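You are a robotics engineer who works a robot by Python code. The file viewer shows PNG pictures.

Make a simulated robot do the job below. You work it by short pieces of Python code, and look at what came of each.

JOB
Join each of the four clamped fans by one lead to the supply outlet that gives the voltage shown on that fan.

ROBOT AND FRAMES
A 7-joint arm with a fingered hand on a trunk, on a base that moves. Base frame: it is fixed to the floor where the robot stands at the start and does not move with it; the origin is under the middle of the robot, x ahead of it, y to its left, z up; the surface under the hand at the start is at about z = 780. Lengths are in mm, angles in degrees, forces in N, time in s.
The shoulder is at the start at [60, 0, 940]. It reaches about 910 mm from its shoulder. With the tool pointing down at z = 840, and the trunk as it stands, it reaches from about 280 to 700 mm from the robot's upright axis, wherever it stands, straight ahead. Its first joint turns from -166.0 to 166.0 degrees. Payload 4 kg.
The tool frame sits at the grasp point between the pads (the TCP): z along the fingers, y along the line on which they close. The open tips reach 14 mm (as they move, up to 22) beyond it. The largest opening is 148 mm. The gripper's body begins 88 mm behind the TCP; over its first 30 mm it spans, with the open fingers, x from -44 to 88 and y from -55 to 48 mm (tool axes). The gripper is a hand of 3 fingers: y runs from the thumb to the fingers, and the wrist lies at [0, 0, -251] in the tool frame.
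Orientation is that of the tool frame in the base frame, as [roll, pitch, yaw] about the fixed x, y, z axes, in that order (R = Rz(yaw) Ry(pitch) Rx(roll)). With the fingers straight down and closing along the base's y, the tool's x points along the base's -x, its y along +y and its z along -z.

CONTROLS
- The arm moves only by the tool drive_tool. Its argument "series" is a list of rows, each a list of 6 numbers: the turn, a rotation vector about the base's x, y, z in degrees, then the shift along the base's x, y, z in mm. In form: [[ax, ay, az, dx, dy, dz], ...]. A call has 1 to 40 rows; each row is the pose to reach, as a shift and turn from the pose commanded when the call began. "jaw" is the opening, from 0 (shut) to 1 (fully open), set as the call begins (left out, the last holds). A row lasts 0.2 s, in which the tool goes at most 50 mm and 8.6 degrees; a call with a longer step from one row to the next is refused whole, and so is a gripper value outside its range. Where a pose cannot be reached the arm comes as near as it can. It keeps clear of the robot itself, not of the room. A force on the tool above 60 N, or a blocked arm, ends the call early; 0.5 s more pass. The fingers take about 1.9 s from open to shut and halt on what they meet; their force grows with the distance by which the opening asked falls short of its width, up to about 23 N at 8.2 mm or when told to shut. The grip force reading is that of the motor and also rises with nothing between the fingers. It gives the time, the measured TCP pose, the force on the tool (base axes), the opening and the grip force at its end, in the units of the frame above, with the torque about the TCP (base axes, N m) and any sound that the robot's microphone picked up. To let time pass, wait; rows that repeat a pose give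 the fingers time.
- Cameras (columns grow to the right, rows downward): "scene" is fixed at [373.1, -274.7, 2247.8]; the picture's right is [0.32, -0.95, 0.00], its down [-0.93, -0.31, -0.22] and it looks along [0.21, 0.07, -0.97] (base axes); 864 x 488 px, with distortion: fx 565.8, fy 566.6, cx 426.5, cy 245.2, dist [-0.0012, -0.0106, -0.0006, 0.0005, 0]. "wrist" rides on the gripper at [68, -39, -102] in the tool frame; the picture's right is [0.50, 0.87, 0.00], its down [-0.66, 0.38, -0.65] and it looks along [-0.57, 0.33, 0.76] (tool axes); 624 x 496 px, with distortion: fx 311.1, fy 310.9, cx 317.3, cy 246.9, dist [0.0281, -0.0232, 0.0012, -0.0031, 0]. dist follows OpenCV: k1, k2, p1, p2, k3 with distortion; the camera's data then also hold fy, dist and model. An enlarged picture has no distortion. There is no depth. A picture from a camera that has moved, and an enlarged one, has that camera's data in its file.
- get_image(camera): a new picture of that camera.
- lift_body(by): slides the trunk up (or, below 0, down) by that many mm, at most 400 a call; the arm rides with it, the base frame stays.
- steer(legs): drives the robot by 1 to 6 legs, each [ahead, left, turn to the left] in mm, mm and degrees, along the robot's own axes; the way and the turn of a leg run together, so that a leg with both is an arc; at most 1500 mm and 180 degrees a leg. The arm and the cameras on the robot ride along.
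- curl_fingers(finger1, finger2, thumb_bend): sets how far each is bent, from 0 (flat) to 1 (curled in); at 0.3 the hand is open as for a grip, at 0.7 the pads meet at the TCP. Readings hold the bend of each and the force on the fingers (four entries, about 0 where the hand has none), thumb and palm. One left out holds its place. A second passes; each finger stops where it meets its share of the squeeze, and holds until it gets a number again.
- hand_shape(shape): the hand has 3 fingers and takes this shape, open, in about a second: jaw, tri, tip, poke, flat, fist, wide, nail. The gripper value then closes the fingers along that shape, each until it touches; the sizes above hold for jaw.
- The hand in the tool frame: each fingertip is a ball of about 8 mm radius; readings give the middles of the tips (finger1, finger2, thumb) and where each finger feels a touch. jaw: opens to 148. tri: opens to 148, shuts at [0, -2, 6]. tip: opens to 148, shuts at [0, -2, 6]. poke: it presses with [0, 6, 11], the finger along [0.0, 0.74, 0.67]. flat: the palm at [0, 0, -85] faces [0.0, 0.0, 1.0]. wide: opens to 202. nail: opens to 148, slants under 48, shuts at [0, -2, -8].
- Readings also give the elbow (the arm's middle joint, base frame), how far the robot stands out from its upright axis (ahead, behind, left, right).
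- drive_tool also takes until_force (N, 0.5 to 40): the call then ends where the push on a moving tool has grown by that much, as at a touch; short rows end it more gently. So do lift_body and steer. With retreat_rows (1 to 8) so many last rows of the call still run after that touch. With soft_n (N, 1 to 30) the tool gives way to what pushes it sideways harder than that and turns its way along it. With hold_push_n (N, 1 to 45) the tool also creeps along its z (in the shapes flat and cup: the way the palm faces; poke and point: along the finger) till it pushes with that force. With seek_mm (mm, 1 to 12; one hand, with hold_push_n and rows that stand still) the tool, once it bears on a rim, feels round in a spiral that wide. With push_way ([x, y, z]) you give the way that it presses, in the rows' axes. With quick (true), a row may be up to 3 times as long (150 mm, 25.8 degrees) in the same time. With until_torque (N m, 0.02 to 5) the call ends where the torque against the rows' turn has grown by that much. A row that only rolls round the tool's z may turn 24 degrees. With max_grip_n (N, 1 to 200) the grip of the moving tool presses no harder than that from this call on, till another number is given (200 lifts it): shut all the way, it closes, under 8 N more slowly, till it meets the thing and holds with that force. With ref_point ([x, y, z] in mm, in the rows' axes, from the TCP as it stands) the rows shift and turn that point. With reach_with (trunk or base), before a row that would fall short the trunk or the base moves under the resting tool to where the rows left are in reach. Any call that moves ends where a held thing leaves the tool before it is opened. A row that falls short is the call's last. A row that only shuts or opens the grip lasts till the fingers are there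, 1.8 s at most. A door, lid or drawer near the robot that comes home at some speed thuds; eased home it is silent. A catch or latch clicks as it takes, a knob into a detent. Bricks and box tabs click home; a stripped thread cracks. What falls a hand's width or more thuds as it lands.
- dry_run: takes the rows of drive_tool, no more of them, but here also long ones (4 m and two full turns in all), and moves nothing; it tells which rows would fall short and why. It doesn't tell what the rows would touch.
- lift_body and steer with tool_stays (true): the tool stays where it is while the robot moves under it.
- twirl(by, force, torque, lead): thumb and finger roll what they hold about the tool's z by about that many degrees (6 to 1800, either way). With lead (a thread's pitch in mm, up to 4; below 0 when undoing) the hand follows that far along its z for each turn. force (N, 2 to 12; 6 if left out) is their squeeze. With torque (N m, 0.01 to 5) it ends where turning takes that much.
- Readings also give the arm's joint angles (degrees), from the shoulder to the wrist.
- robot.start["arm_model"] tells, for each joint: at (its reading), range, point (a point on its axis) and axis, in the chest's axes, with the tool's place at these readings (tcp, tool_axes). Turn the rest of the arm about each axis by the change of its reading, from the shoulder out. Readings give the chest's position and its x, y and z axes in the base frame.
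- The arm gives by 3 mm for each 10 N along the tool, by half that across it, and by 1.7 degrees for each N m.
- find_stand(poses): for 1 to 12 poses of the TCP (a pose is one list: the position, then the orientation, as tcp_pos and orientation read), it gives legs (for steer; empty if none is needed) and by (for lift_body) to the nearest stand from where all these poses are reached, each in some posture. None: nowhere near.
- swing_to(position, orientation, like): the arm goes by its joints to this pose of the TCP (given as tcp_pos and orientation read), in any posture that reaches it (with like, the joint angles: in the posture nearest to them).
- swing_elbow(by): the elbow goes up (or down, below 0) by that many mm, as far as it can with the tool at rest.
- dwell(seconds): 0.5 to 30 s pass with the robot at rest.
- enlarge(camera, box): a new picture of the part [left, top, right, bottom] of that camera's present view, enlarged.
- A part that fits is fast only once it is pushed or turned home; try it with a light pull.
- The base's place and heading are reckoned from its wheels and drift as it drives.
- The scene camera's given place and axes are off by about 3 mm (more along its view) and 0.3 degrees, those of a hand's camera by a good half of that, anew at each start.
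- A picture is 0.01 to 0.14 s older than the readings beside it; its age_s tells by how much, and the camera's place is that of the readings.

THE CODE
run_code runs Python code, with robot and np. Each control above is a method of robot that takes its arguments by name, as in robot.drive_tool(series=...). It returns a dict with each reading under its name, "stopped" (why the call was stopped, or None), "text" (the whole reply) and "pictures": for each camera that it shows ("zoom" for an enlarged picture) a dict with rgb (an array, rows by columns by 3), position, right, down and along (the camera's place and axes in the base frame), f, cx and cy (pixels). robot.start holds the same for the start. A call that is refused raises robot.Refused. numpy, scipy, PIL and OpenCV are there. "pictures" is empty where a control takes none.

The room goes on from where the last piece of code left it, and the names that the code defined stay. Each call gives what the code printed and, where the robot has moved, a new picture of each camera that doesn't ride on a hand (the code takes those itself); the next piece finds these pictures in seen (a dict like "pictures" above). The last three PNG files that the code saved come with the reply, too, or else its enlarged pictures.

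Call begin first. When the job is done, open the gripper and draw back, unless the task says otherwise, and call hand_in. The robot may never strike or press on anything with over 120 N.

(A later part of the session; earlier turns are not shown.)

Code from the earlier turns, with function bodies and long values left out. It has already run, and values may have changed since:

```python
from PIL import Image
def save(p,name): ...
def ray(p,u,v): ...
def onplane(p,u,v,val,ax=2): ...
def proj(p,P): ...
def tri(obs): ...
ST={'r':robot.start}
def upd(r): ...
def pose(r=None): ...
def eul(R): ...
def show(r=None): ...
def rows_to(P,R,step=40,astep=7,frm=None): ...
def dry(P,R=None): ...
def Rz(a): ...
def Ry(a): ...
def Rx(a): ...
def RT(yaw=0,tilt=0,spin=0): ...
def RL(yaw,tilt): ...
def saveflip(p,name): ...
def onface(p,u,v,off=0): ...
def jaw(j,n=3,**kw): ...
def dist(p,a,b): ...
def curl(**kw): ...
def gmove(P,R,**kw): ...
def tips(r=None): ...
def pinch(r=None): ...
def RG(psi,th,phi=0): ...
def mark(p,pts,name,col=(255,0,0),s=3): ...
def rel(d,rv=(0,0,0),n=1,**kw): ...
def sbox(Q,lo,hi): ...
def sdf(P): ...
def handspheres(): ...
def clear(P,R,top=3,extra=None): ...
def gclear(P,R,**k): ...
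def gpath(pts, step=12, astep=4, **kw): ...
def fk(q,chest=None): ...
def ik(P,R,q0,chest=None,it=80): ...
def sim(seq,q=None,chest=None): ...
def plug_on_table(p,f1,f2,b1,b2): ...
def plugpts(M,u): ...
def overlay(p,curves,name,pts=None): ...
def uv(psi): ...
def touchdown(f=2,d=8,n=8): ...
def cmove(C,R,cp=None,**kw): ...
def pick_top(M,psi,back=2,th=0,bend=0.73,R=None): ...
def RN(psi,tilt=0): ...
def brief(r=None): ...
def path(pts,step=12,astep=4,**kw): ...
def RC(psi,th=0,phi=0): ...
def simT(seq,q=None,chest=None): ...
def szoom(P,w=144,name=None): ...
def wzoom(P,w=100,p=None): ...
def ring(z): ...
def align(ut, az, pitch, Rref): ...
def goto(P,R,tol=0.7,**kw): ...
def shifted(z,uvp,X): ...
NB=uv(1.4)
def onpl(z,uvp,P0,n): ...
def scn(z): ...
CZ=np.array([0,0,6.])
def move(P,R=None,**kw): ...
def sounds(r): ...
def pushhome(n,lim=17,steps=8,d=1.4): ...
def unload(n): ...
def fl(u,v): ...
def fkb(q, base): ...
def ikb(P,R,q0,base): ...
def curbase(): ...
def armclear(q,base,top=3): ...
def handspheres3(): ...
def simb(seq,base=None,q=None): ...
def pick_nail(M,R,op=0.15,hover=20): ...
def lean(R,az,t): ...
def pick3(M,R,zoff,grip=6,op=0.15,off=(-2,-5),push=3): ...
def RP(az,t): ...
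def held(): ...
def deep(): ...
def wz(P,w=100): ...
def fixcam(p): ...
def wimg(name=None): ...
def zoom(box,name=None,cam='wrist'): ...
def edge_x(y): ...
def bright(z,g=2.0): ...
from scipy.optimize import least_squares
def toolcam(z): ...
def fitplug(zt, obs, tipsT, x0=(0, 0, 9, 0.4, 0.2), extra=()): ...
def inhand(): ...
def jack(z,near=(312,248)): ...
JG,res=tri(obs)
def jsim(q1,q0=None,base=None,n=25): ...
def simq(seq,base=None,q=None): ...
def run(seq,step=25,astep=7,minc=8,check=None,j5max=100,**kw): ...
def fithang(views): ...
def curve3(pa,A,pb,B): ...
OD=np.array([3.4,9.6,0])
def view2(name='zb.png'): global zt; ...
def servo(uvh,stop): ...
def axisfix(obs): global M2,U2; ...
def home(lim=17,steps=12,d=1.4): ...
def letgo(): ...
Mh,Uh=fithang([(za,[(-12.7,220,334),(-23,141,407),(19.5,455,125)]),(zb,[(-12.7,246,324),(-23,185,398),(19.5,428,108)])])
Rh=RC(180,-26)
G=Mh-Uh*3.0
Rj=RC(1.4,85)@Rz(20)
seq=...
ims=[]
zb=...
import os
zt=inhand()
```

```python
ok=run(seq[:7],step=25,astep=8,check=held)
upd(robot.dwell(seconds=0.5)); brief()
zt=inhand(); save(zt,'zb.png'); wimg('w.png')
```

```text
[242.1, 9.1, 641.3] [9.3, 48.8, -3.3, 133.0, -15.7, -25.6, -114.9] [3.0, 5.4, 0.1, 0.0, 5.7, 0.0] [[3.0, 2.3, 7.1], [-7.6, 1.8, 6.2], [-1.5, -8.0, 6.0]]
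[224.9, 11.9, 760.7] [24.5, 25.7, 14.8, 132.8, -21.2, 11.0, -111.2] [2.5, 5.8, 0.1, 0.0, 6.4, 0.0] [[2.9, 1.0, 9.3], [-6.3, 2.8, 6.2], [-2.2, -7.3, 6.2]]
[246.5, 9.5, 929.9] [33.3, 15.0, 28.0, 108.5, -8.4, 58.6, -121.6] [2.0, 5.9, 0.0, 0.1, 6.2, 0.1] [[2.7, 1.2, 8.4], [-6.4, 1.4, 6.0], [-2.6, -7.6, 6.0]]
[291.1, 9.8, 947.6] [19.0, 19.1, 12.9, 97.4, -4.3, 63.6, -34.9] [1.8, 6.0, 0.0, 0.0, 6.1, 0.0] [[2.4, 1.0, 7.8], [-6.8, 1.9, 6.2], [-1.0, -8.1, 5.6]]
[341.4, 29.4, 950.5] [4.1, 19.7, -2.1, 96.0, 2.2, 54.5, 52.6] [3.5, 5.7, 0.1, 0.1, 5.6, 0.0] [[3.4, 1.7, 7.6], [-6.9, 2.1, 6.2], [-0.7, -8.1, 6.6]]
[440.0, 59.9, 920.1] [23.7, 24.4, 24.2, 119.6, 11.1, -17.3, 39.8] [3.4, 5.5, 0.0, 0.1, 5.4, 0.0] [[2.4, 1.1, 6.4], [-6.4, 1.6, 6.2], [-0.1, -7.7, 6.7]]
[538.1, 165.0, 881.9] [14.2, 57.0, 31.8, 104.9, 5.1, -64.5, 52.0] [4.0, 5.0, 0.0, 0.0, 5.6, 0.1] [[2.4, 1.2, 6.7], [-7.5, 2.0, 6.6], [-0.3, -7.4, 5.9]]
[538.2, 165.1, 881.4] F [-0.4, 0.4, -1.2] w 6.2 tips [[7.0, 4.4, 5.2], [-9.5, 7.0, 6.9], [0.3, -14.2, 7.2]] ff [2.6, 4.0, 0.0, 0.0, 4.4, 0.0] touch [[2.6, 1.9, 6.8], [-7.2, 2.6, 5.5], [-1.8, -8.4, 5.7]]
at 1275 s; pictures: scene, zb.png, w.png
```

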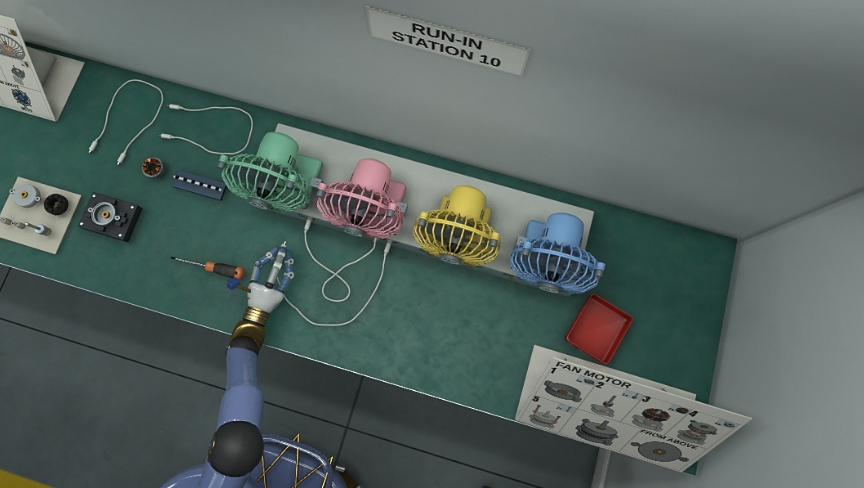

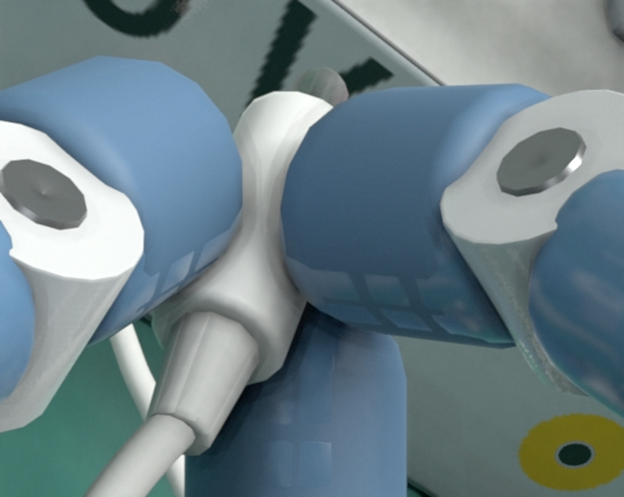

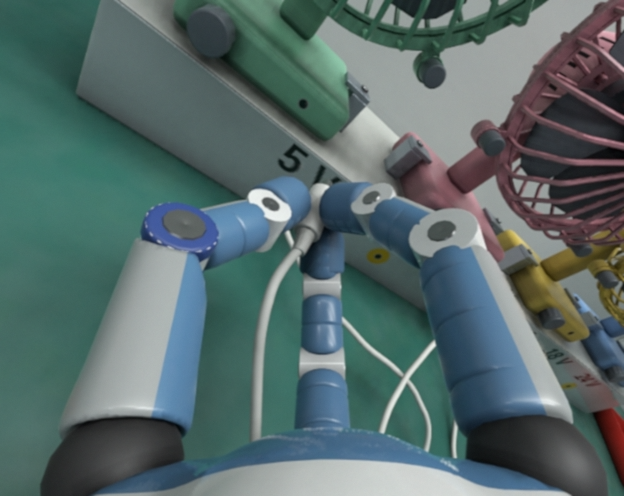

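```python
MT,UT=fitplug(zt,[(-12.7,220,337),(-23,177,435),(19.5,322,91)],ST['r']['fingertips'])
overlay(zt,plugpts(MT,UT),'za.png')
TP=MT+UT*22.3; Hh=JG.copy()
for roll in (-70,-40,0,25,45,60,75,90):
    Ri=align(UT,1.4,-2,RC(1.4,90)@Rz(roll)); T_=Hh+NB*6-Ri@TP
    print(roll,np.round(Ri[:,2],2).tolist(),clear(T_-OD,Ri),ikb(T_,Ri,ST['r']['joint angles'],curbase()))
```

```text
M [-0.3 -1.5 12.9] u [0.34, 0.15, 0.93] tilt 21.8 az 23.1 cost 1.1 tip [ 7.4  1.7 33.6]
-70 [0.94, -0.34, -0.05] [(17, 'fanbase', 'f30'), (19, 'supply', 'f270'), (20, 'cage', 'f30')] (array([-18.4,  70.7,   2.5,  61.9,  51.6, -53.9, -47. ]), np.float64(0.008410577181843308))
-40 [0.94, -0.25, -0.22] [(5, 'cage', 'f30'), (17, 'fanbase', 'f30'), (19, 'supply', 'f270')] (array([-13. ,  63.8,   8. ,  68. ,  50.8, -43.3, -23.3]), np.float64(0.007400295610949377))
0 [0.94, -0.02, -0.34] [(-1, 'cage', 'f30'), (19, 'fanbase', 'f30'), (25, 'supply', 'f270')] (array([ -1.1,  59.2,  17.7,  74.2,  33.6, -29.9,  19. ]), np.float64(0.01905082927887026))
25 [0.94, 0.14, -0.32] [(10, 'cage', 'f30'), (18, 'fanbase', 'f30'), (23, 'supply', 'f150')] (array([ 10.8,  61.7,  30.8,  76.1,  12.7, -26.4,  48.1]), np.float64(0.010253211591590075))
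45 [0.93, 0.25, -0.26] [(17, 'fanbase', 'f30'), (20, 'cage', 'f30'), (21, 'supply', 'f150')] (array([ 20.2,  67.7,  42.8,  76.2,  -5.3, -25.5,  69.6]), np.float64(0.013016237882255442))
60 [0.93, 0.32, -0.19] [(17, 'fanbase', 'f30'), (21, 'supply', 'f150'), (25, 'cage', 'f30')] (array([ 25.8,  74.1,  51.4,  75.4, -18.6, -25.3,  84.9]), np.float64(0.0005218805680903024))
75 [0.92, 0.37, -0.11] [(16, 'fanbase', 'f30'), (20, 'supply', 'f150'), (25, 'cage', 'f270')] (array([ 29.9,  81.5,  59.3,  74. , -31.9, -25.3, 100.2]), np.float64(0.01727124905242348))
90 [0.92, 0.39, -0.01] [(16, 'fanbase', 'f30'), (17, 'supply', 'f30'), (25, 'cage', 'f270')] (array([ 32.1,  89. ,  65.9,  72. , -45.1, -26.1, 116.5]), np.float64(0.001968251770830453))
at 1275 s; pictures: za.png
```

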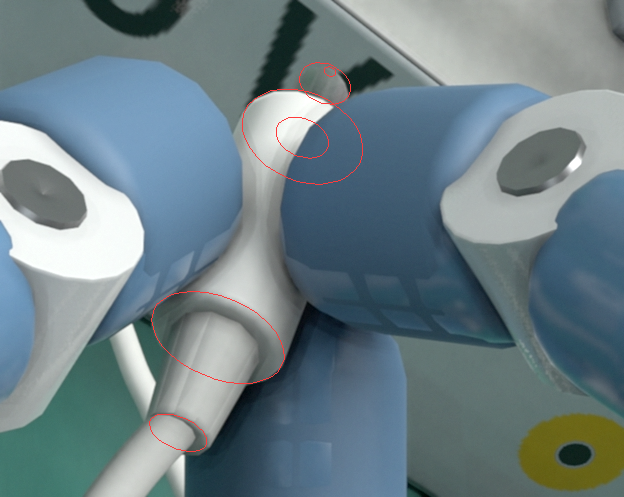

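```python
Ri=align(UT,1.4,-1,RC(1.4,90)@Rz(52))
cmove(Hh-NB*45,Ri,cp=TP,step=12,astep=6,until_force=5); brief()
cmove(Hh-NB*9,Ri,cp=TP,step=6,astep=3,until_force=4); upd(robot.dwell(seconds=0.5)); brief(); print(ST['r']['joint angles'])
ZB=[265,135,385,235]
def inhand2():
    z=bright(zoom([245,130,395,265])); t=toolcam(z)
    for k in ('position',): pass
    return t
zt=inhand(); p_,R_=pose(); overlay(zt,plugpts(MT,UT),'zb.png',pts=[R_.T@(Hh-p_)]); wimg('w.png')
```

```text
[587.2, 180.1, 874.8] F [-0.3, 0.1, -0.9] w 6.2 tips [[7.0, 4.4, 5.2], [-9.5, 7.0, 6.9], [0.3, -14.2, 7.2]] ff [2.4, 4.0, 0.0, 0.0, 4.3, 0.0] touch [[2.2, 0.5, 6.2], [-7.1, 2.1, 5.9], [-0.8, -7.7, 5.8]] 
[623.6, 180.8, 875.6] F [0.0, 0.9, -1.0] w 7.1 tips [[7.0, 4.4, 5.2], [-10.7, 6.8, 7.2], [-0.3, -13.5, 6.1]] ff [2.6, 4.4, 0.0, 0.1, 5.2, 0.0] touch [[1.9, 0.7, 6.8], [-7.9, 1.7, 5.9], [-0.6, -8.2, 5.9]] 
[24.3, 68.1, 46.7, 80.8, -10.2, -26.8, 77.0]
at 1280 s; pictures: scene, zb.png, w.png
```

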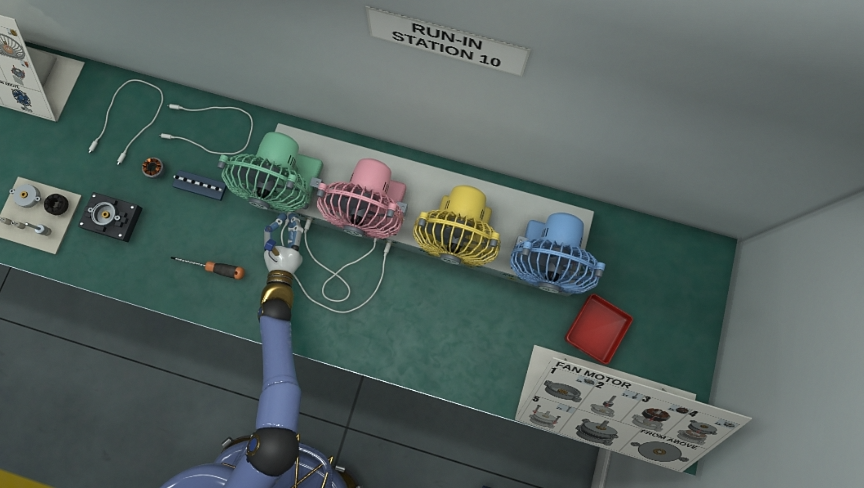

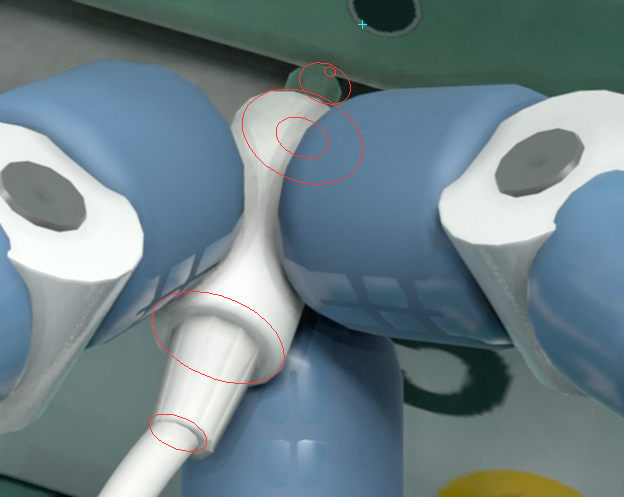

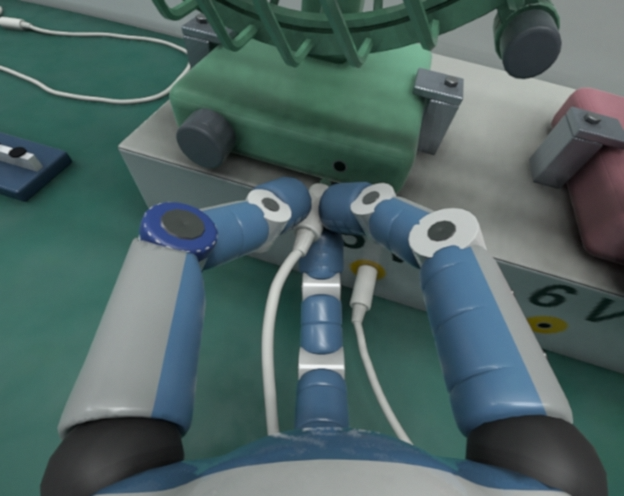

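```python
MT,UT=fitplug(zt,[(-12.7,222,337),(-23,187,438),(19.5,312,87)],ST['r']['fingertips'])
TP=MT+UT*22.3
Hh=JG+NB*3
d=servo((385,4),4.5)
rel(d,n=4,until_force=3); upd(robot.dwell(seconds=0.5)); brief()
zt=inhand(); p_,R_=pose(); overlay(zt,plugpts(MT,UT),'zb.png',pts=[R_.T@(Hh-p_)]); print(jack(zt,(310,70)))
```

```text
M [-0.6 -1.5 13.5] u [0.34, 0.1, 0.94] tilt 20.6 az 17.1 cost 0.9 tip [ 6.9  0.8 34.4]
hole-tip [12.2 -3.3 -0.3]
[629.7, 177.4, 874.5] F [-0.4, 0.7, 0.0] w 7.1 tips [[7.0, 4.4, 5.2], [-10.7, 6.8, 7.2], [-0.3, -13.5, 6.1]] ff [2.6, 4.5, 0.0, 0.0, 5.3, 0.0] touch [[1.6, 1.6, 6.8], [-8.5, 2.4, 5.9], [-1.2, -8.6, 6.6]] 
((328.9173889160156, 39.69811248779297), (52.911617279052734, 65.09149169921875), 116.7892074584961)
at 1282 s; pictures: scene, zb.png
```

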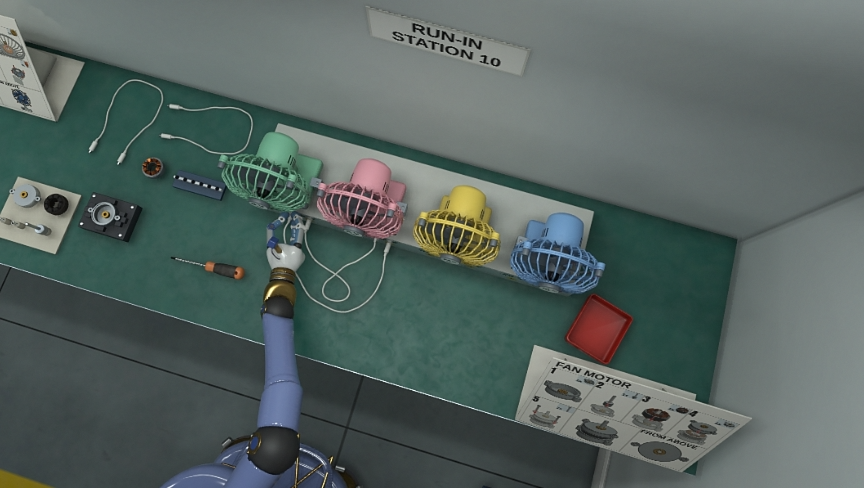

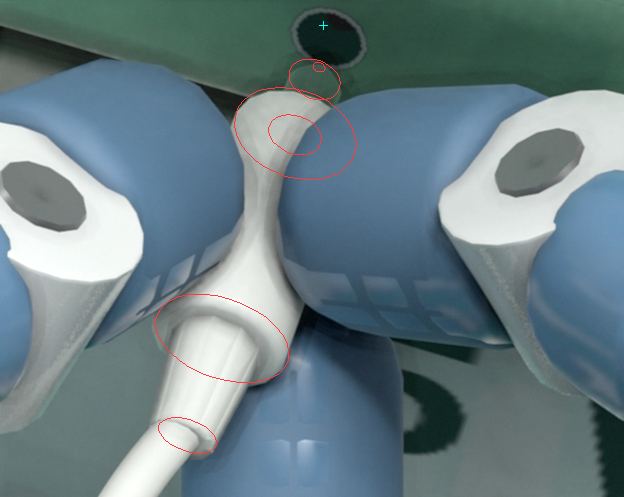

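```python
TP=onpl(zt,(316,71),TP,UT)
d=servo((329,39),0); lat=d-NB*(d@NB)
rel(lat,n=1)
r=rel(NB*(d@NB+4.5),n=8,until_force=3.0); brief()
upd(robot.dwell(seconds=0.5)); print(ST['r']['mean force'],pose()[0]+pose()[1]@TP)
zt=inhand(); overlay(zt,plugpts(MT,UT),'zb.png')
```

```text
hole-tip [ 6.1  0.5 -1. ]
[638.1, 177.1, 873.9] F [0.2, 0.4, 1.3] w 8.1 tips [[7.0, 4.4, 5.2], [-10.5, 6.9, 6.0], [-0.3, -13.5, 6.1]] ff [3.6, 4.8, 0.0, 0.0, 6.2, 0.0] touch [[1.7, 0.9, 7.3], [-7.8, 2.2, 6.4], [-1.3, -8.4, 5.9]] STOP:stopped in row 8: the force on the tool changed by as much as was asked; the commanded pose now lies on the row's line, as far along as the tool got
[-0.14, -0.31, 0.86] [672.2 184.6 870.6]
at 1285 s; pictures: scene, zb.png
```

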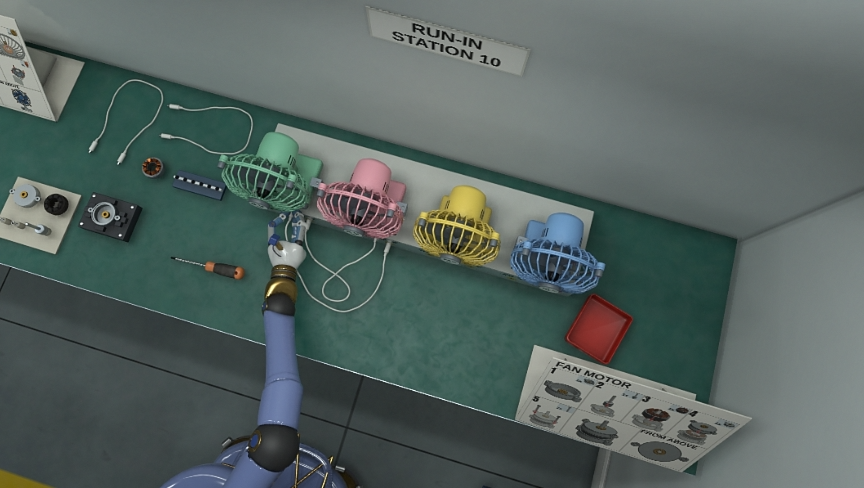

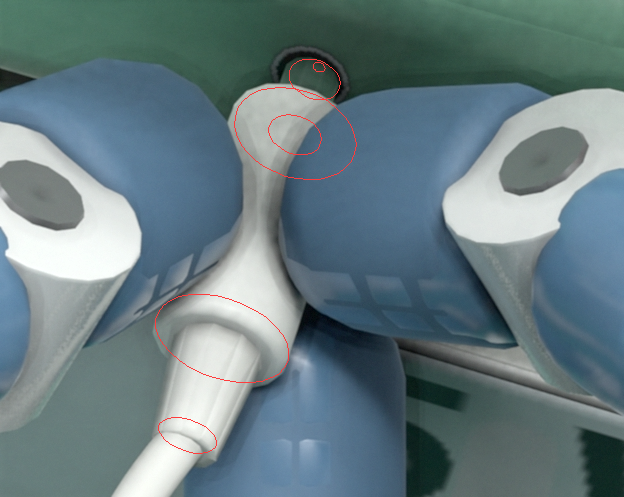

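```python
r=rel(NB*3.5+[0,0,0.5],n=4,until_force=4); upd(robot.dwell(seconds=0.5)); brief(); print(ST['r']['mean force'])
zt=inhand(); overlay(zt,plugpts(MT,UT),'za.png')
```

```text
[639.2, 176.1, 874.2] F [-1.1, -0.5, -0.7] w 7.8 tips [[7.0, 4.4, 5.2], [-11.1, 6.2, 6.4], [-0.7, -13.7, 5.7]] ff [3.4, 5.5, 0.1, 0.0, 6.4, 0.1] touch [[1.8, -0.2, 6.7], [-6.5, 1.4, 5.3], [-1.2, -8.6, 5.9]] 
[-1.9, -0.19, 0.52]
at 1287 s; pictures: scene, za.png
```

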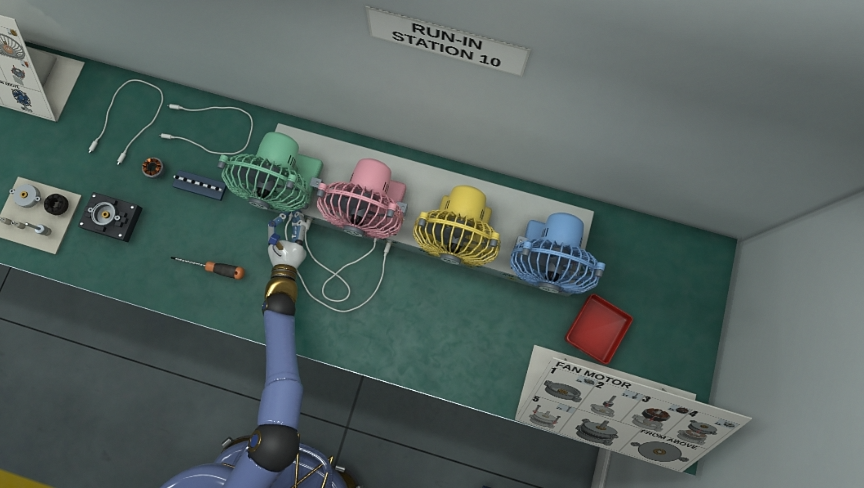

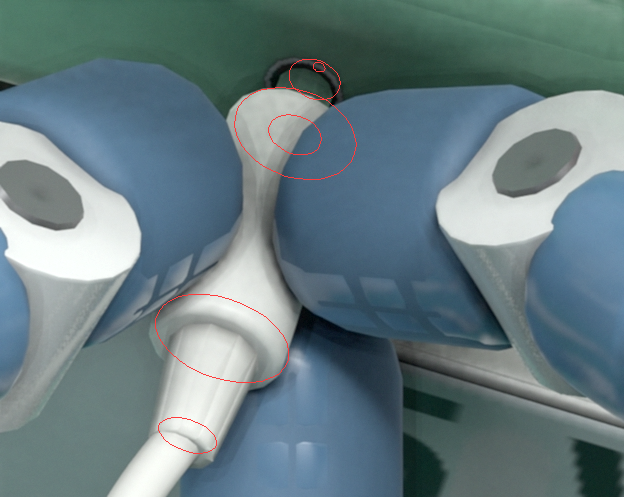

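```python
p_,R_=pose(); cp=MT-UT*7
ut=np.array([0.13,0.04,0.99]); ut/=np.linalg.norm(ut)
R2=align(ut,1.4,-1,R_); print(np.round(R2[:,2],2).tolist(),clear(p_+R_@cp+NB*12-R2@cp-OD,R2))
r=cmove(p_+R_@cp+NB*0.8,R2,cp=cp,astep=2,until_force=5); upd(robot.dwell(seconds=0.5)); brief(); print(ST['r']['mean force'])
zt=inhand(); save(zt,'za.png')
```

```text
[0.99, 0.11, -0.09] [(8, 'supply', 'f150'), (12, 'fanbase', 'f30'), (20, 'cage', 'f270')]
[638.0, 177.5, 872.0] F [-1.7, 1.2, -0.3] w 7.4 tips [[7.0, 4.4, 5.2], [-9.9, 6.9, 6.8], [-0.3, -14.0, 5.8]] ff [2.8, 5.1, 0.0, 0.0, 6.3, 0.0] touch [[0.7, -0.5, 6.1], [-6.7, 1.4, 6.0], [-1.5, -8.2, 6.2]] 
[-1.45, 1.3, -0.84]
at 1289 s; pictures: scene, za.png
```

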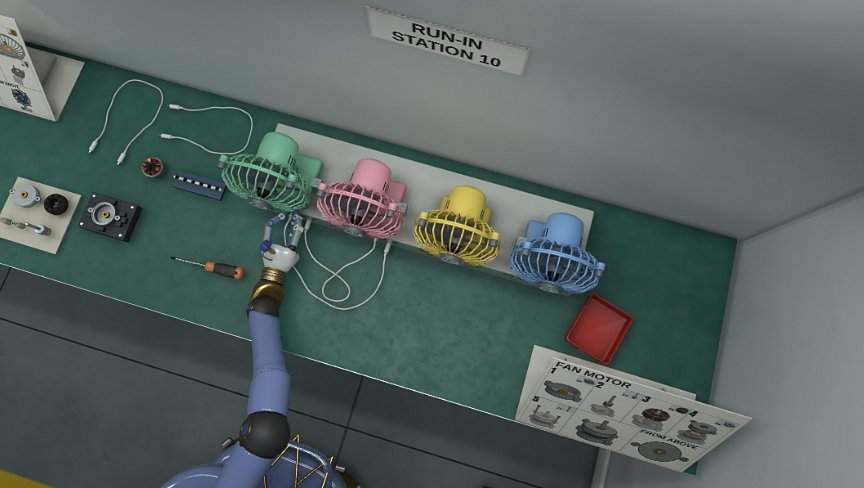

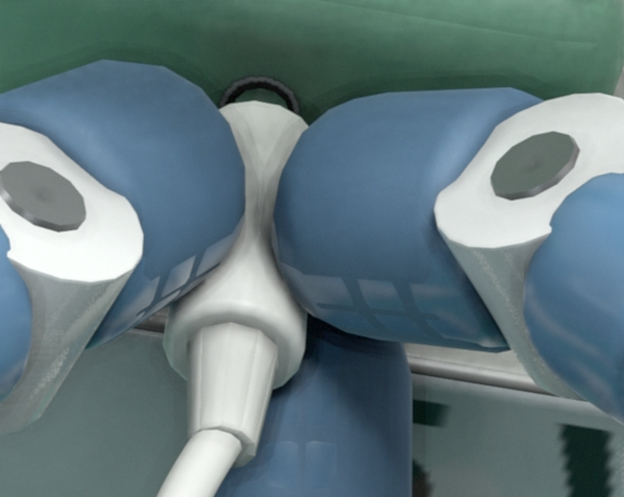

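```python
d=axisfix([(-12.7,236,338),(-23,222,444),(12.7,260,150)]); print(d)
jaw(0.1,3,max_grip_n=200); upd(robot.dwell(seconds=0.5)); brief()
zt=inhand(); save(zt,'zb.png')
```

```text
M [-1.3 -2.4 12.4] u [0.18, -0.01, 0.98] tilt 10.3 az -3.2 cost 4.4 tip [ 2.7 -2.6 34.3]
axis az 3.2 pitch down -4.4 tip [672.1 182.8 872.2] hole [670.1 186.  871.8]
[-0.   0.7  1.7]
[637.9, 179.2, 872.7] F [0.6, -0.5, -0.3] w 15.5 tips [[13.7, 7.6, 5.5], [-14.0, 7.8, 6.0], [0.3, -16.3, 6.1]] ff [0.0, 0.0, 0.0, 0.0, 0.1, 0.1] touch None
at 1291 s; pictures: scene, za.png, zb.png
```

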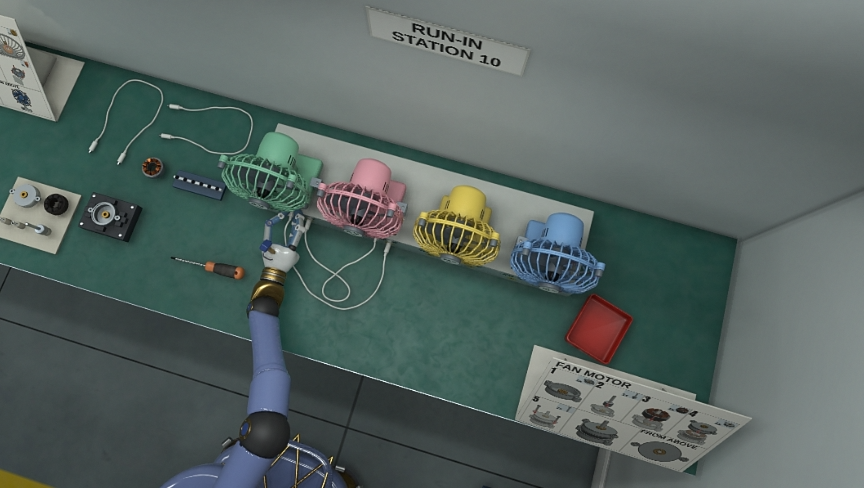

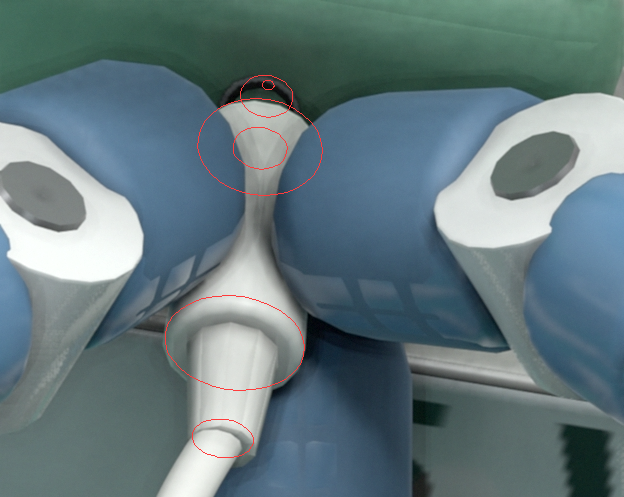

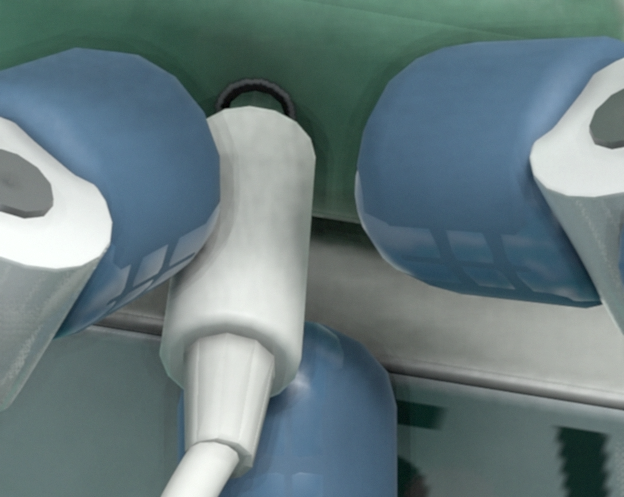

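```python
p_,R_=pose(); rel(R_@np.array([-2.4,-2.6,0])+[0.8,0.3,1.2],n=2); upd(robot.dwell(seconds=0.5))
zt=inhand(); save(zt,'za.png')
jaw(0,3,max_grip_n=6); brief()
zt=inhand(); save(zt,'zb.png')
```

```text
[640.5, 182.6, 873.0] F [-1.1, -0.3, 1.0] w 7.7 tips [[8.4, 5.0, 5.7], [-12.0, 8.2, 6.4], [0.2, -12.1, 6.0]] ff [3.1, 4.2, 0.0, 0.0, 5.0, 0.0] touch [[3.6, 1.7, 5.2], [-6.9, 4.6, 5.4], [0.0, -6.8, 5.7]]
at 1293 s; pictures: scene, za.png, zb.png
```

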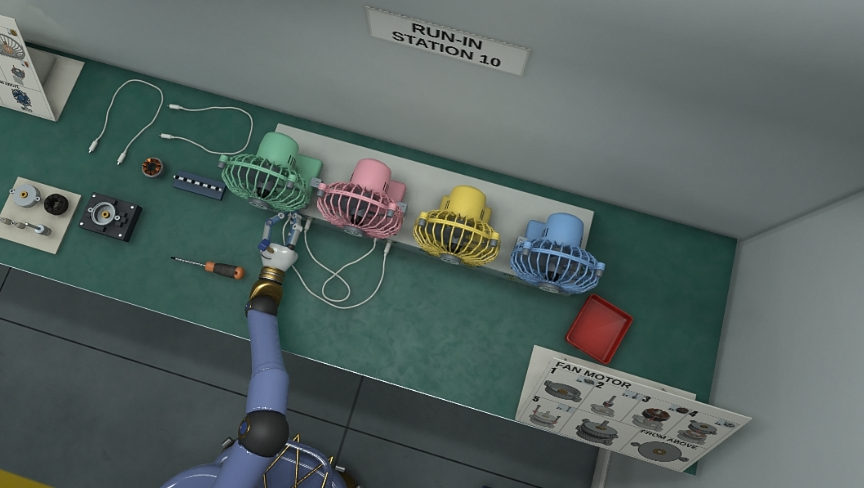

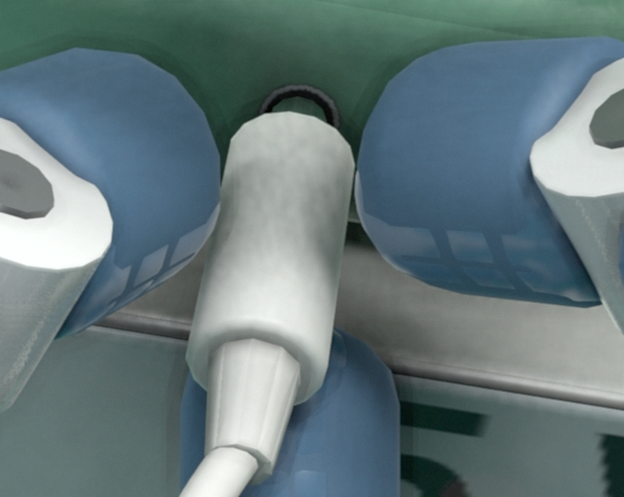

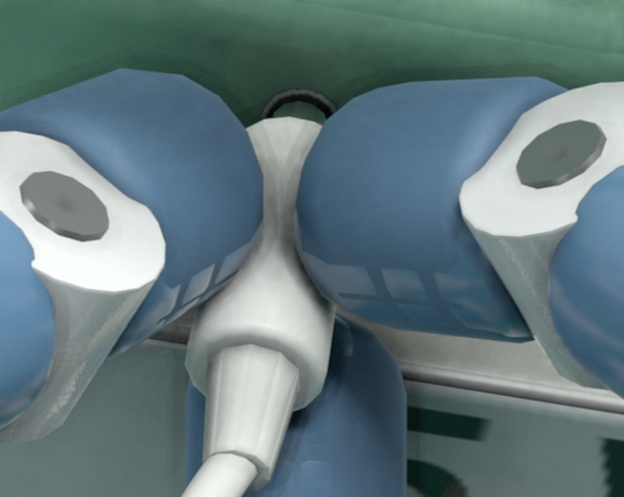

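```python
jaw(0,2,max_grip_n=10); jaw(0,2,max_grip_n=14); brief()
sn=home(); print(sn)
zt=inhand(); save(zt,'za.png'); wimg('w.png')
```

```text
[640.7, 182.4, 872.9] F [0.7, -0.2, 1.6] w 7.4 tips [[7.6, 3.7, 4.6], [-11.7, 7.0, 5.7], [0.3, -10.4, 6.3]] ff [7.5, 8.9, 0.0, 0.0, 9.7, 0.1] touch [[3.0, 2.9, 5.7], [-7.4, 3.9, 5.2], [-1.2, -6.0, 6.0]] 
[640.3, 182.5, 872.4] [0.15, 0.36, 0.79] [8.0, 9.1, 0.1, 0.0, 9.7, 0.1] [] None
[641.3, 182.7, 872.2] [-4.39, -0.44, -0.01] [12.6, 13.1, 0.0, 0.1, 13.2, 0.0] [] None
[641.6, 182.5, 872.0] [-5.79, -0.35, 0.61] [13.1, 13.6, 0.0, 0.0, 14.1, 0.0] [] None
[641.7, 182.9, 873.2] [-7.21, -0.1, -0.05] [13.0, 14.5, 0.1, 0.1, 13.9, 0.0] [] None
[643.4, 182.6, 873.0] [-10.76, 0.51, 0.95] [13.1, 18.4, 0.0, 0.0, 15.2, 0.0] [] None
[643.8, 182.4, 873.4] [-11.68, 0.3, 0.54] [12.9, 18.7, 0.1, 0.0, 15.6, 0.0] [] None
[643.5, 182.8, 874.5] [-15.22, 0.02, 2.0] [13.8, 22.2, 0.1, 0.1, 16.5, 0.0] [] None
[643.8, 183.0, 874.6] [-16.36, -0.55, 2.31] [14.4, 24.2, 0.0, 0.0, 16.9, 0.0] [] None
[645.6, 182.6, 874.4] [-16.6, 0.13, 3.79] [14.3, 26.9, 0.0, 0.0, 17.2, 0.0] [] None
[645.4, 182.4, 874.2] [-17.84, 0.12, 4.42] [14.3, 29.0, 0.1, 0.0, 17.4, 0.1] [] None
False
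at 1303 s; pictures: scene, za.png, w.png
```

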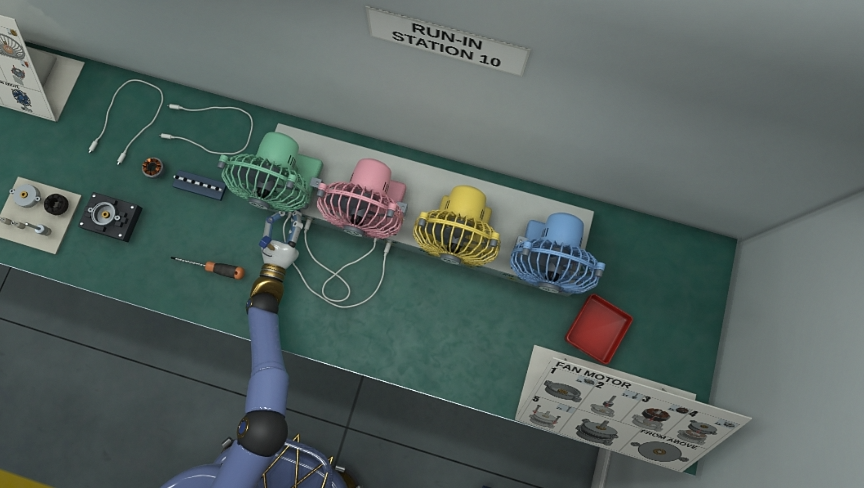

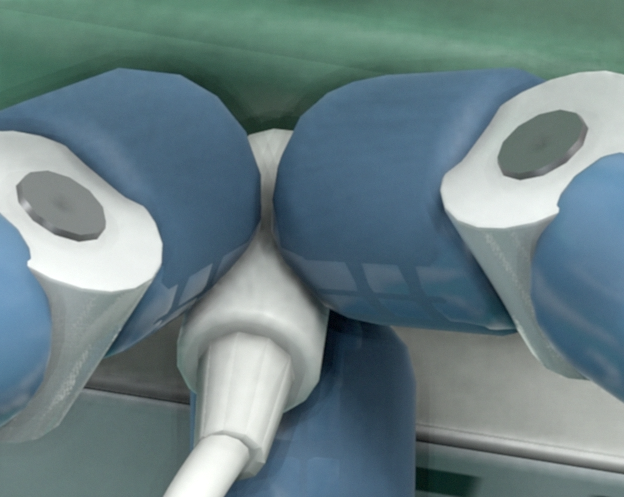

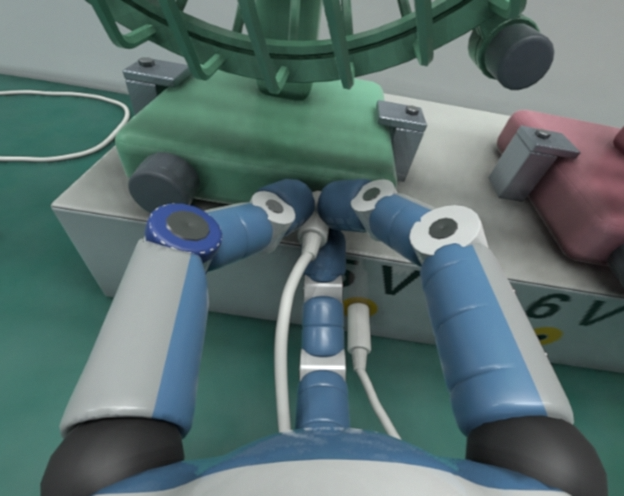

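```python
unload(NB); brief()
jaw(0.07,3,max_grip_n=200); brief()
rel(-NB*4,n=2); upd(robot.dwell(seconds=0.5)); brief()
zt=inhand(); save(zt,'za.png')
p_,R_=pose(); c=p_+R_@CZ; print(c)
```

```text
unloaded [-1.83, 2.07, 2.55]
[645.2, 181.6, 873.9] F [-0.6, 2.1, 2.3] w 7.4 tips [[8.4, 3.1, 5.7], [-8.6, 7.5, 5.1], [0.0, -12.1, 6.6]] ff [11.7, 20.0, 0.0, 0.0, 15.2, 0.0] touch [[2.9, 0.8, 6.0], [-8.1, 5.3, 6.2], [-1.5, -6.7, 5.8]] 
[646.4, 180.3, 873.2] F [-3.1, -1.2, 1.9] w 11.4 tips [[12.2, 7.3, 6.0], [-10.1, 5.6, 4.9], [-0.1, -15.0, 6.8]] ff [0.0, 8.9, 0.1, 0.0, 1.7, 0.0] touch [None, [-13.1, 6.0, 7.0], [-1.0, -7.5, 6.1]] 
[641.0, 182.6, 873.8] F [-1.0, 0.5, 1.8] w 10.7 tips [[12.2, 7.3, 6.0], [-12.7, 7.0, 5.2], [0.2, -12.0, 5.7]] ff [0.0, 3.5, 0.1, 0.0, 1.6, 0.0] touch [None, [-13.9, 6.9, 11.8], [-1.4, -5.9, 6.7]] 
[646.9 183.3 873.2]
at 1310 s; pictures: scene, za.png
```

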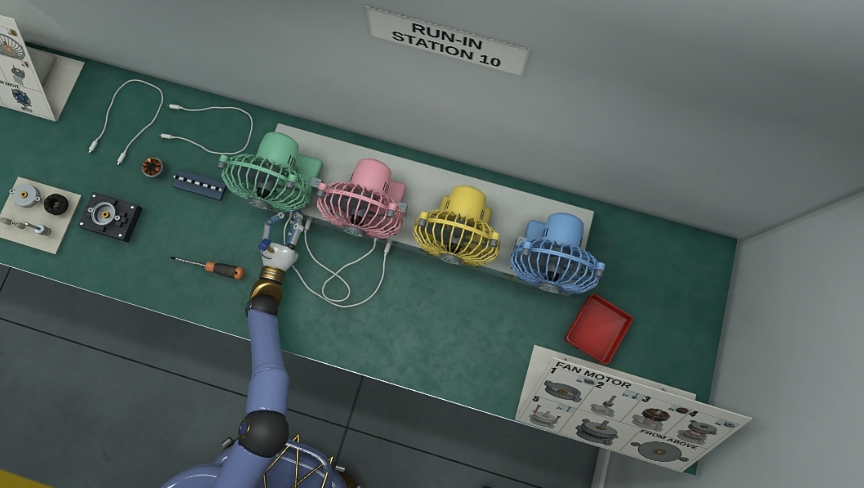

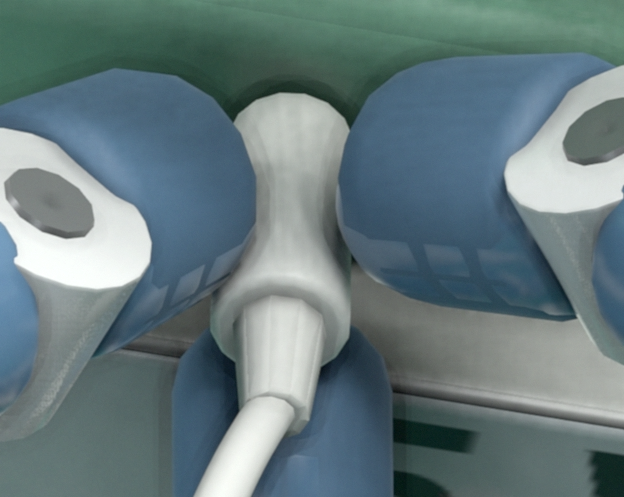

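```python
p_,R_=pose(); nT=R_.T@NB
def res_(x):
    r=[]
    for s,a,b in [(-12.7,281,319),(-23,273,413),(12.7,292,142)]:
        o,w=ray(zt,a,b); d=x+nT*s-o; r+=list(d-w*(d@w))
    r.append(0.3*(np.linalg.norm(x-12.7*nT-zt['position'])-zt['f']*12/141)); return r
s_=least_squares(res_,[0,0,14]); print(s_.x,s_.cost,'world mid',p_+R_@s_.x)
rel(-NB*5,n=2); jaw(0.12,2); brief()
C=np.array([p_[0]+1.0,c[1]-1.0,872.5])
R3=RC(1.4,83)@Rz(10)
cmove(C,R3,cp=CZ,astep=5,until_force=4); upd(robot.dwell(seconds=0.5)); brief(); print(clear(pose()[0]+NB*10-OD,R3),ST['r']['joint angles'])
zt=inhand(); save(zt,'za.png'); wimg('w.png')
```

```text
[ 1.6  0.4 13. ] 1.0563322374431576 world mid [654.1 183.1 873.9]
[635.6, 179.2, 871.9] F [-0.1, -1.2, 0.7] w 19.0 tips [[12.9, 8.7, 5.3], [-14.6, 8.7, 5.8], [0.2, -17.0, 6.5]] ff [0.0, 0.0, 0.0, 0.0, 0.0, 0.0] touch None 
[639.3, 186.0, 874.5] F [0.2, -1.2, 0.0] w 18.4 tips [[12.9, 8.7, 5.3], [-14.6, 8.7, 5.8], [0.2, -17.0, 6.5]] ff [0.1, 0.3, 0.0, 0.1, 0.0, 0.1] touch None 
[(7, 'cage', 'f30'), (11, 'supply', 'f150'), (14, 'fanbase', 'f30')] [4.8, 65.6, 25.9, 77.3, 10.5, -47.3, 40.2]
at 1314 s; pictures: scene, za.png, w.png
```

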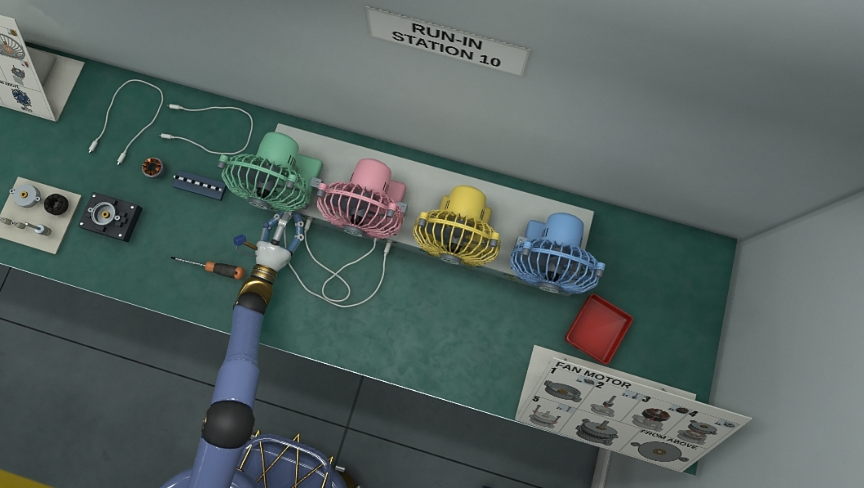

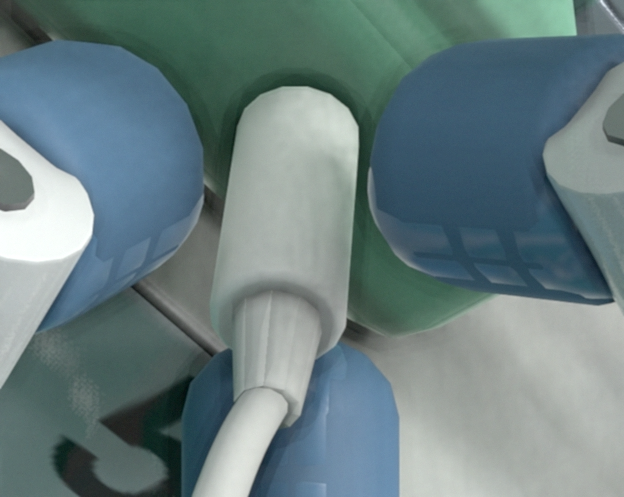

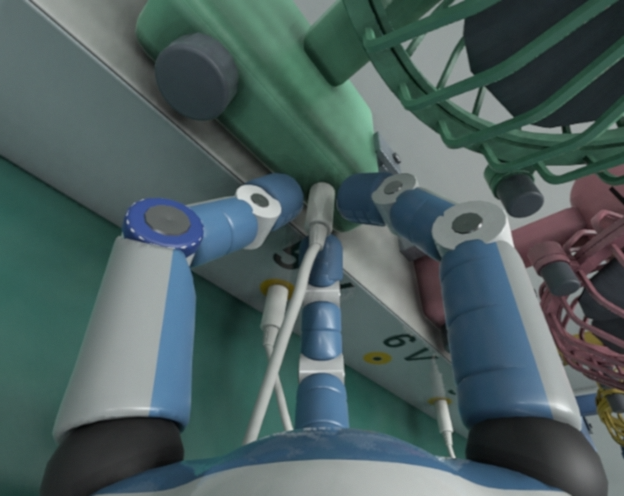

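```python
rel(NB*2.0,n=2); jaw(0,3,max_grip_n=6); brief()
jaw(0,2,max_grip_n=10); jaw(0,3,max_grip_n=14); brief()
zt=inhand(); save(zt,'zb.png')
sn=home(lim=16,steps=9); print(sn); brief()
zt=inhand(); save(zt,'za.png')
```

```text
[639.6, 185.1, 873.4] F [0.5, -0.8, 0.9] w 7.8 tips [[10.6, 5.2, 5.7], [-10.8, 7.1, 5.5], [-0.2, -12.2, 5.4]] ff [2.9, 5.4, 0.0, 0.0, 4.0, 0.1] touch [[4.1, 2.0, 6.8], [-6.2, 3.2, 5.8], [-1.1, -5.9, 5.9]] 
[639.9, 185.2, 873.4] F [1.4, -0.2, 0.7] w 7.9 tips [[8.5, 5.9, 5.5], [-11.2, 6.0, 5.7], [-1.4, -10.8, 5.5]] ff [6.7, 10.1, 0.0, 0.0, 8.1, 0.1] touch [[3.6, 2.3, 5.7], [-6.2, 3.2, 5.8], [-1.6, -6.7, 4.8]] 
[640.9, 183.7, 872.7] [-2.42, -0.01, -0.01] [11.1, 13.9, 0.0, 0.1, 13.5, 0.0] [] None
[641.3, 184.1, 872.2] [-3.98, -0.68, -0.16] [11.5, 15.2, 0.1, 0.0, 13.7, 0.0] [] None
[639.7, 185.0, 873.8] [-5.98, -0.06, -0.31] [11.4, 15.4, 0.1, 0.0, 14.2, 0.0] [] None
[640.1, 185.0, 873.5] [-7.58, -0.51, -0.11] [12.1, 15.4, 0.0, 0.0, 14.5, 0.1] ['heard: snap'] None
[642.6, 185.3, 873.9] [-8.32, -1.12, -0.25] [11.9, 16.2, 0.1, 0.1, 14.3, 0.1] [] None
[642.7, 185.3, 873.6] [-10.86, -2.06, 0.34] [12.7, 16.2, 0.0, 0.1, 13.9, 0.1] [] None
[643.4, 183.7, 874.0] [-13.66, -1.07, -0.26] [13.0, 16.8, 0.1, 0.1, 15.0, 0.1] [] None
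True
[643.4, 183.7, 874.0] F [-14.6, -1.0, 0.5] w 8.9 tips [[8.7, 5.5, 5.6], [-11.9, 6.7, 6.1], [0.3, -11.0, 4.8]] ff [13.0, 16.8, 0.1, 0.1, 15.0, 0.1] touch [[3.9, 3.0, 6.4], [-6.4, 4.1, 4.7], [-1.4, -5.3, 5.0]]
at 1326 s; pictures: scene, zb.png, za.png
```

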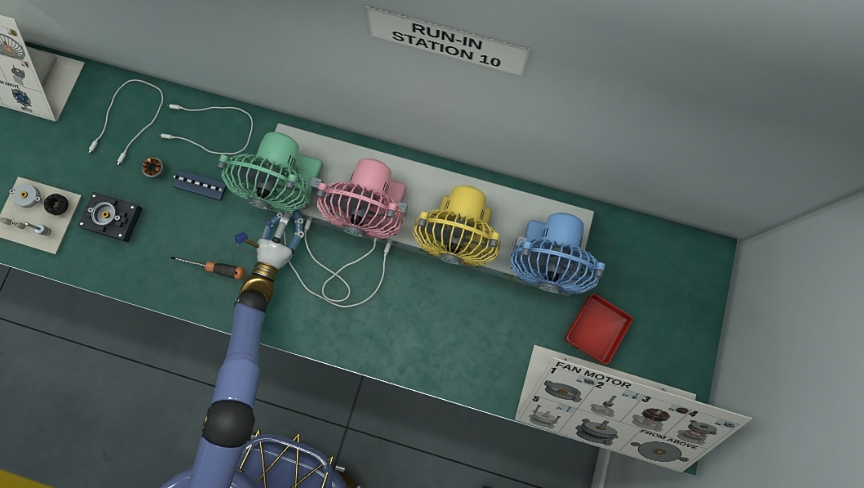

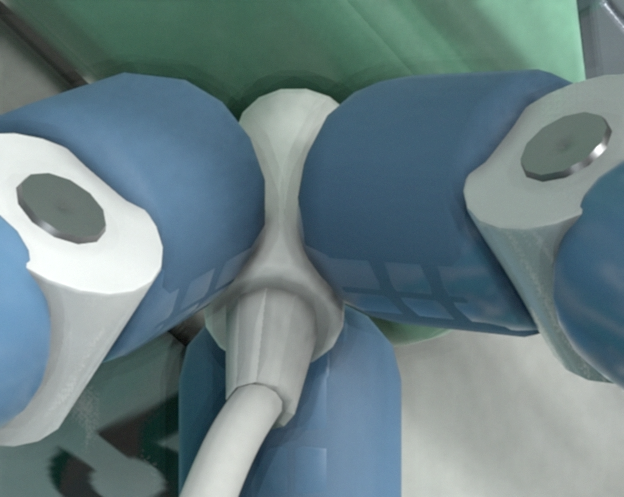

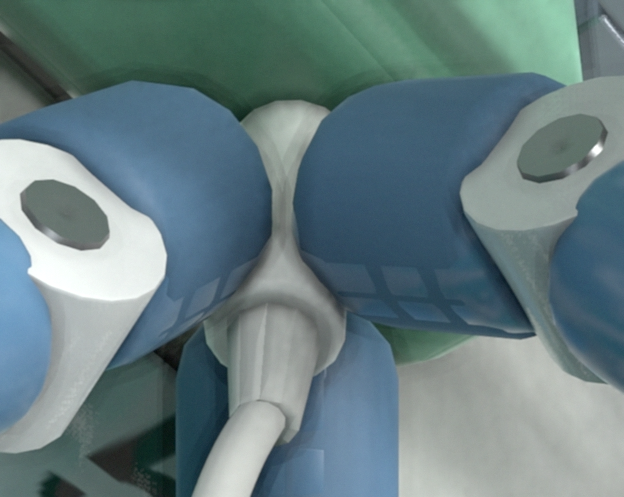

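```python
def letgo():
    unload(NB)
    jaw(0.11,3,max_grip_n=200); brief()
    rel(-NB*16,n=3,until_force=4); jaw(0.2,2)
    rel(-NB*25,n=4,until_force=4); brief()
    rel(-NB*40+[0,0,8],n=4,until_force=4); brief()
letgo()
wimg('w0.png')
run([((500,120,900),RC(1.4,70))],step=15)
jaw(0.5,2); wimg('w.png')
```

```text
unloaded [-1.93, -0.26, -0.22]
[643.3, 185.7, 874.4] F [0.2, 0.3, 1.2] w 14.5 tips [[12.4, 5.9, 4.8], [-12.5, 8.3, 5.3], [0.4, -13.8, 4.6]] ff [0.0, 0.2, 0.0, 0.0, 0.1, 0.1] touch None 
[602.6, 182.5, 872.9] F [0.9, -0.4, -0.1] w 30.8 tips [[19.7, 11.9, 5.6], [-19.3, 12.5, 6.1], [-0.1, -23.4, 5.3]] ff [0.0, 0.1, 0.1, 0.0, 0.0, 0.1] touch None 
[562.3, 182.2, 881.1] F [0.3, 0.3, 0.3] w 30.8 tips [[19.7, 11.9, 5.6], [-19.3, 12.5, 6.1], [-0.1, -23.4, 5.3]] ff [0.0, 0.0, 0.1, 0.1, 0.0, 0.0] touch None 
[498.5, 119.8, 901.8] [14.7, 38.9, 24.3, 114.1, 11.8, -42.1, 37.9] [0.1, 0.0, 0.0, 0.0, 0.0, 0.0]
at 1338 s; pictures: scene, w0.png, w.png
```

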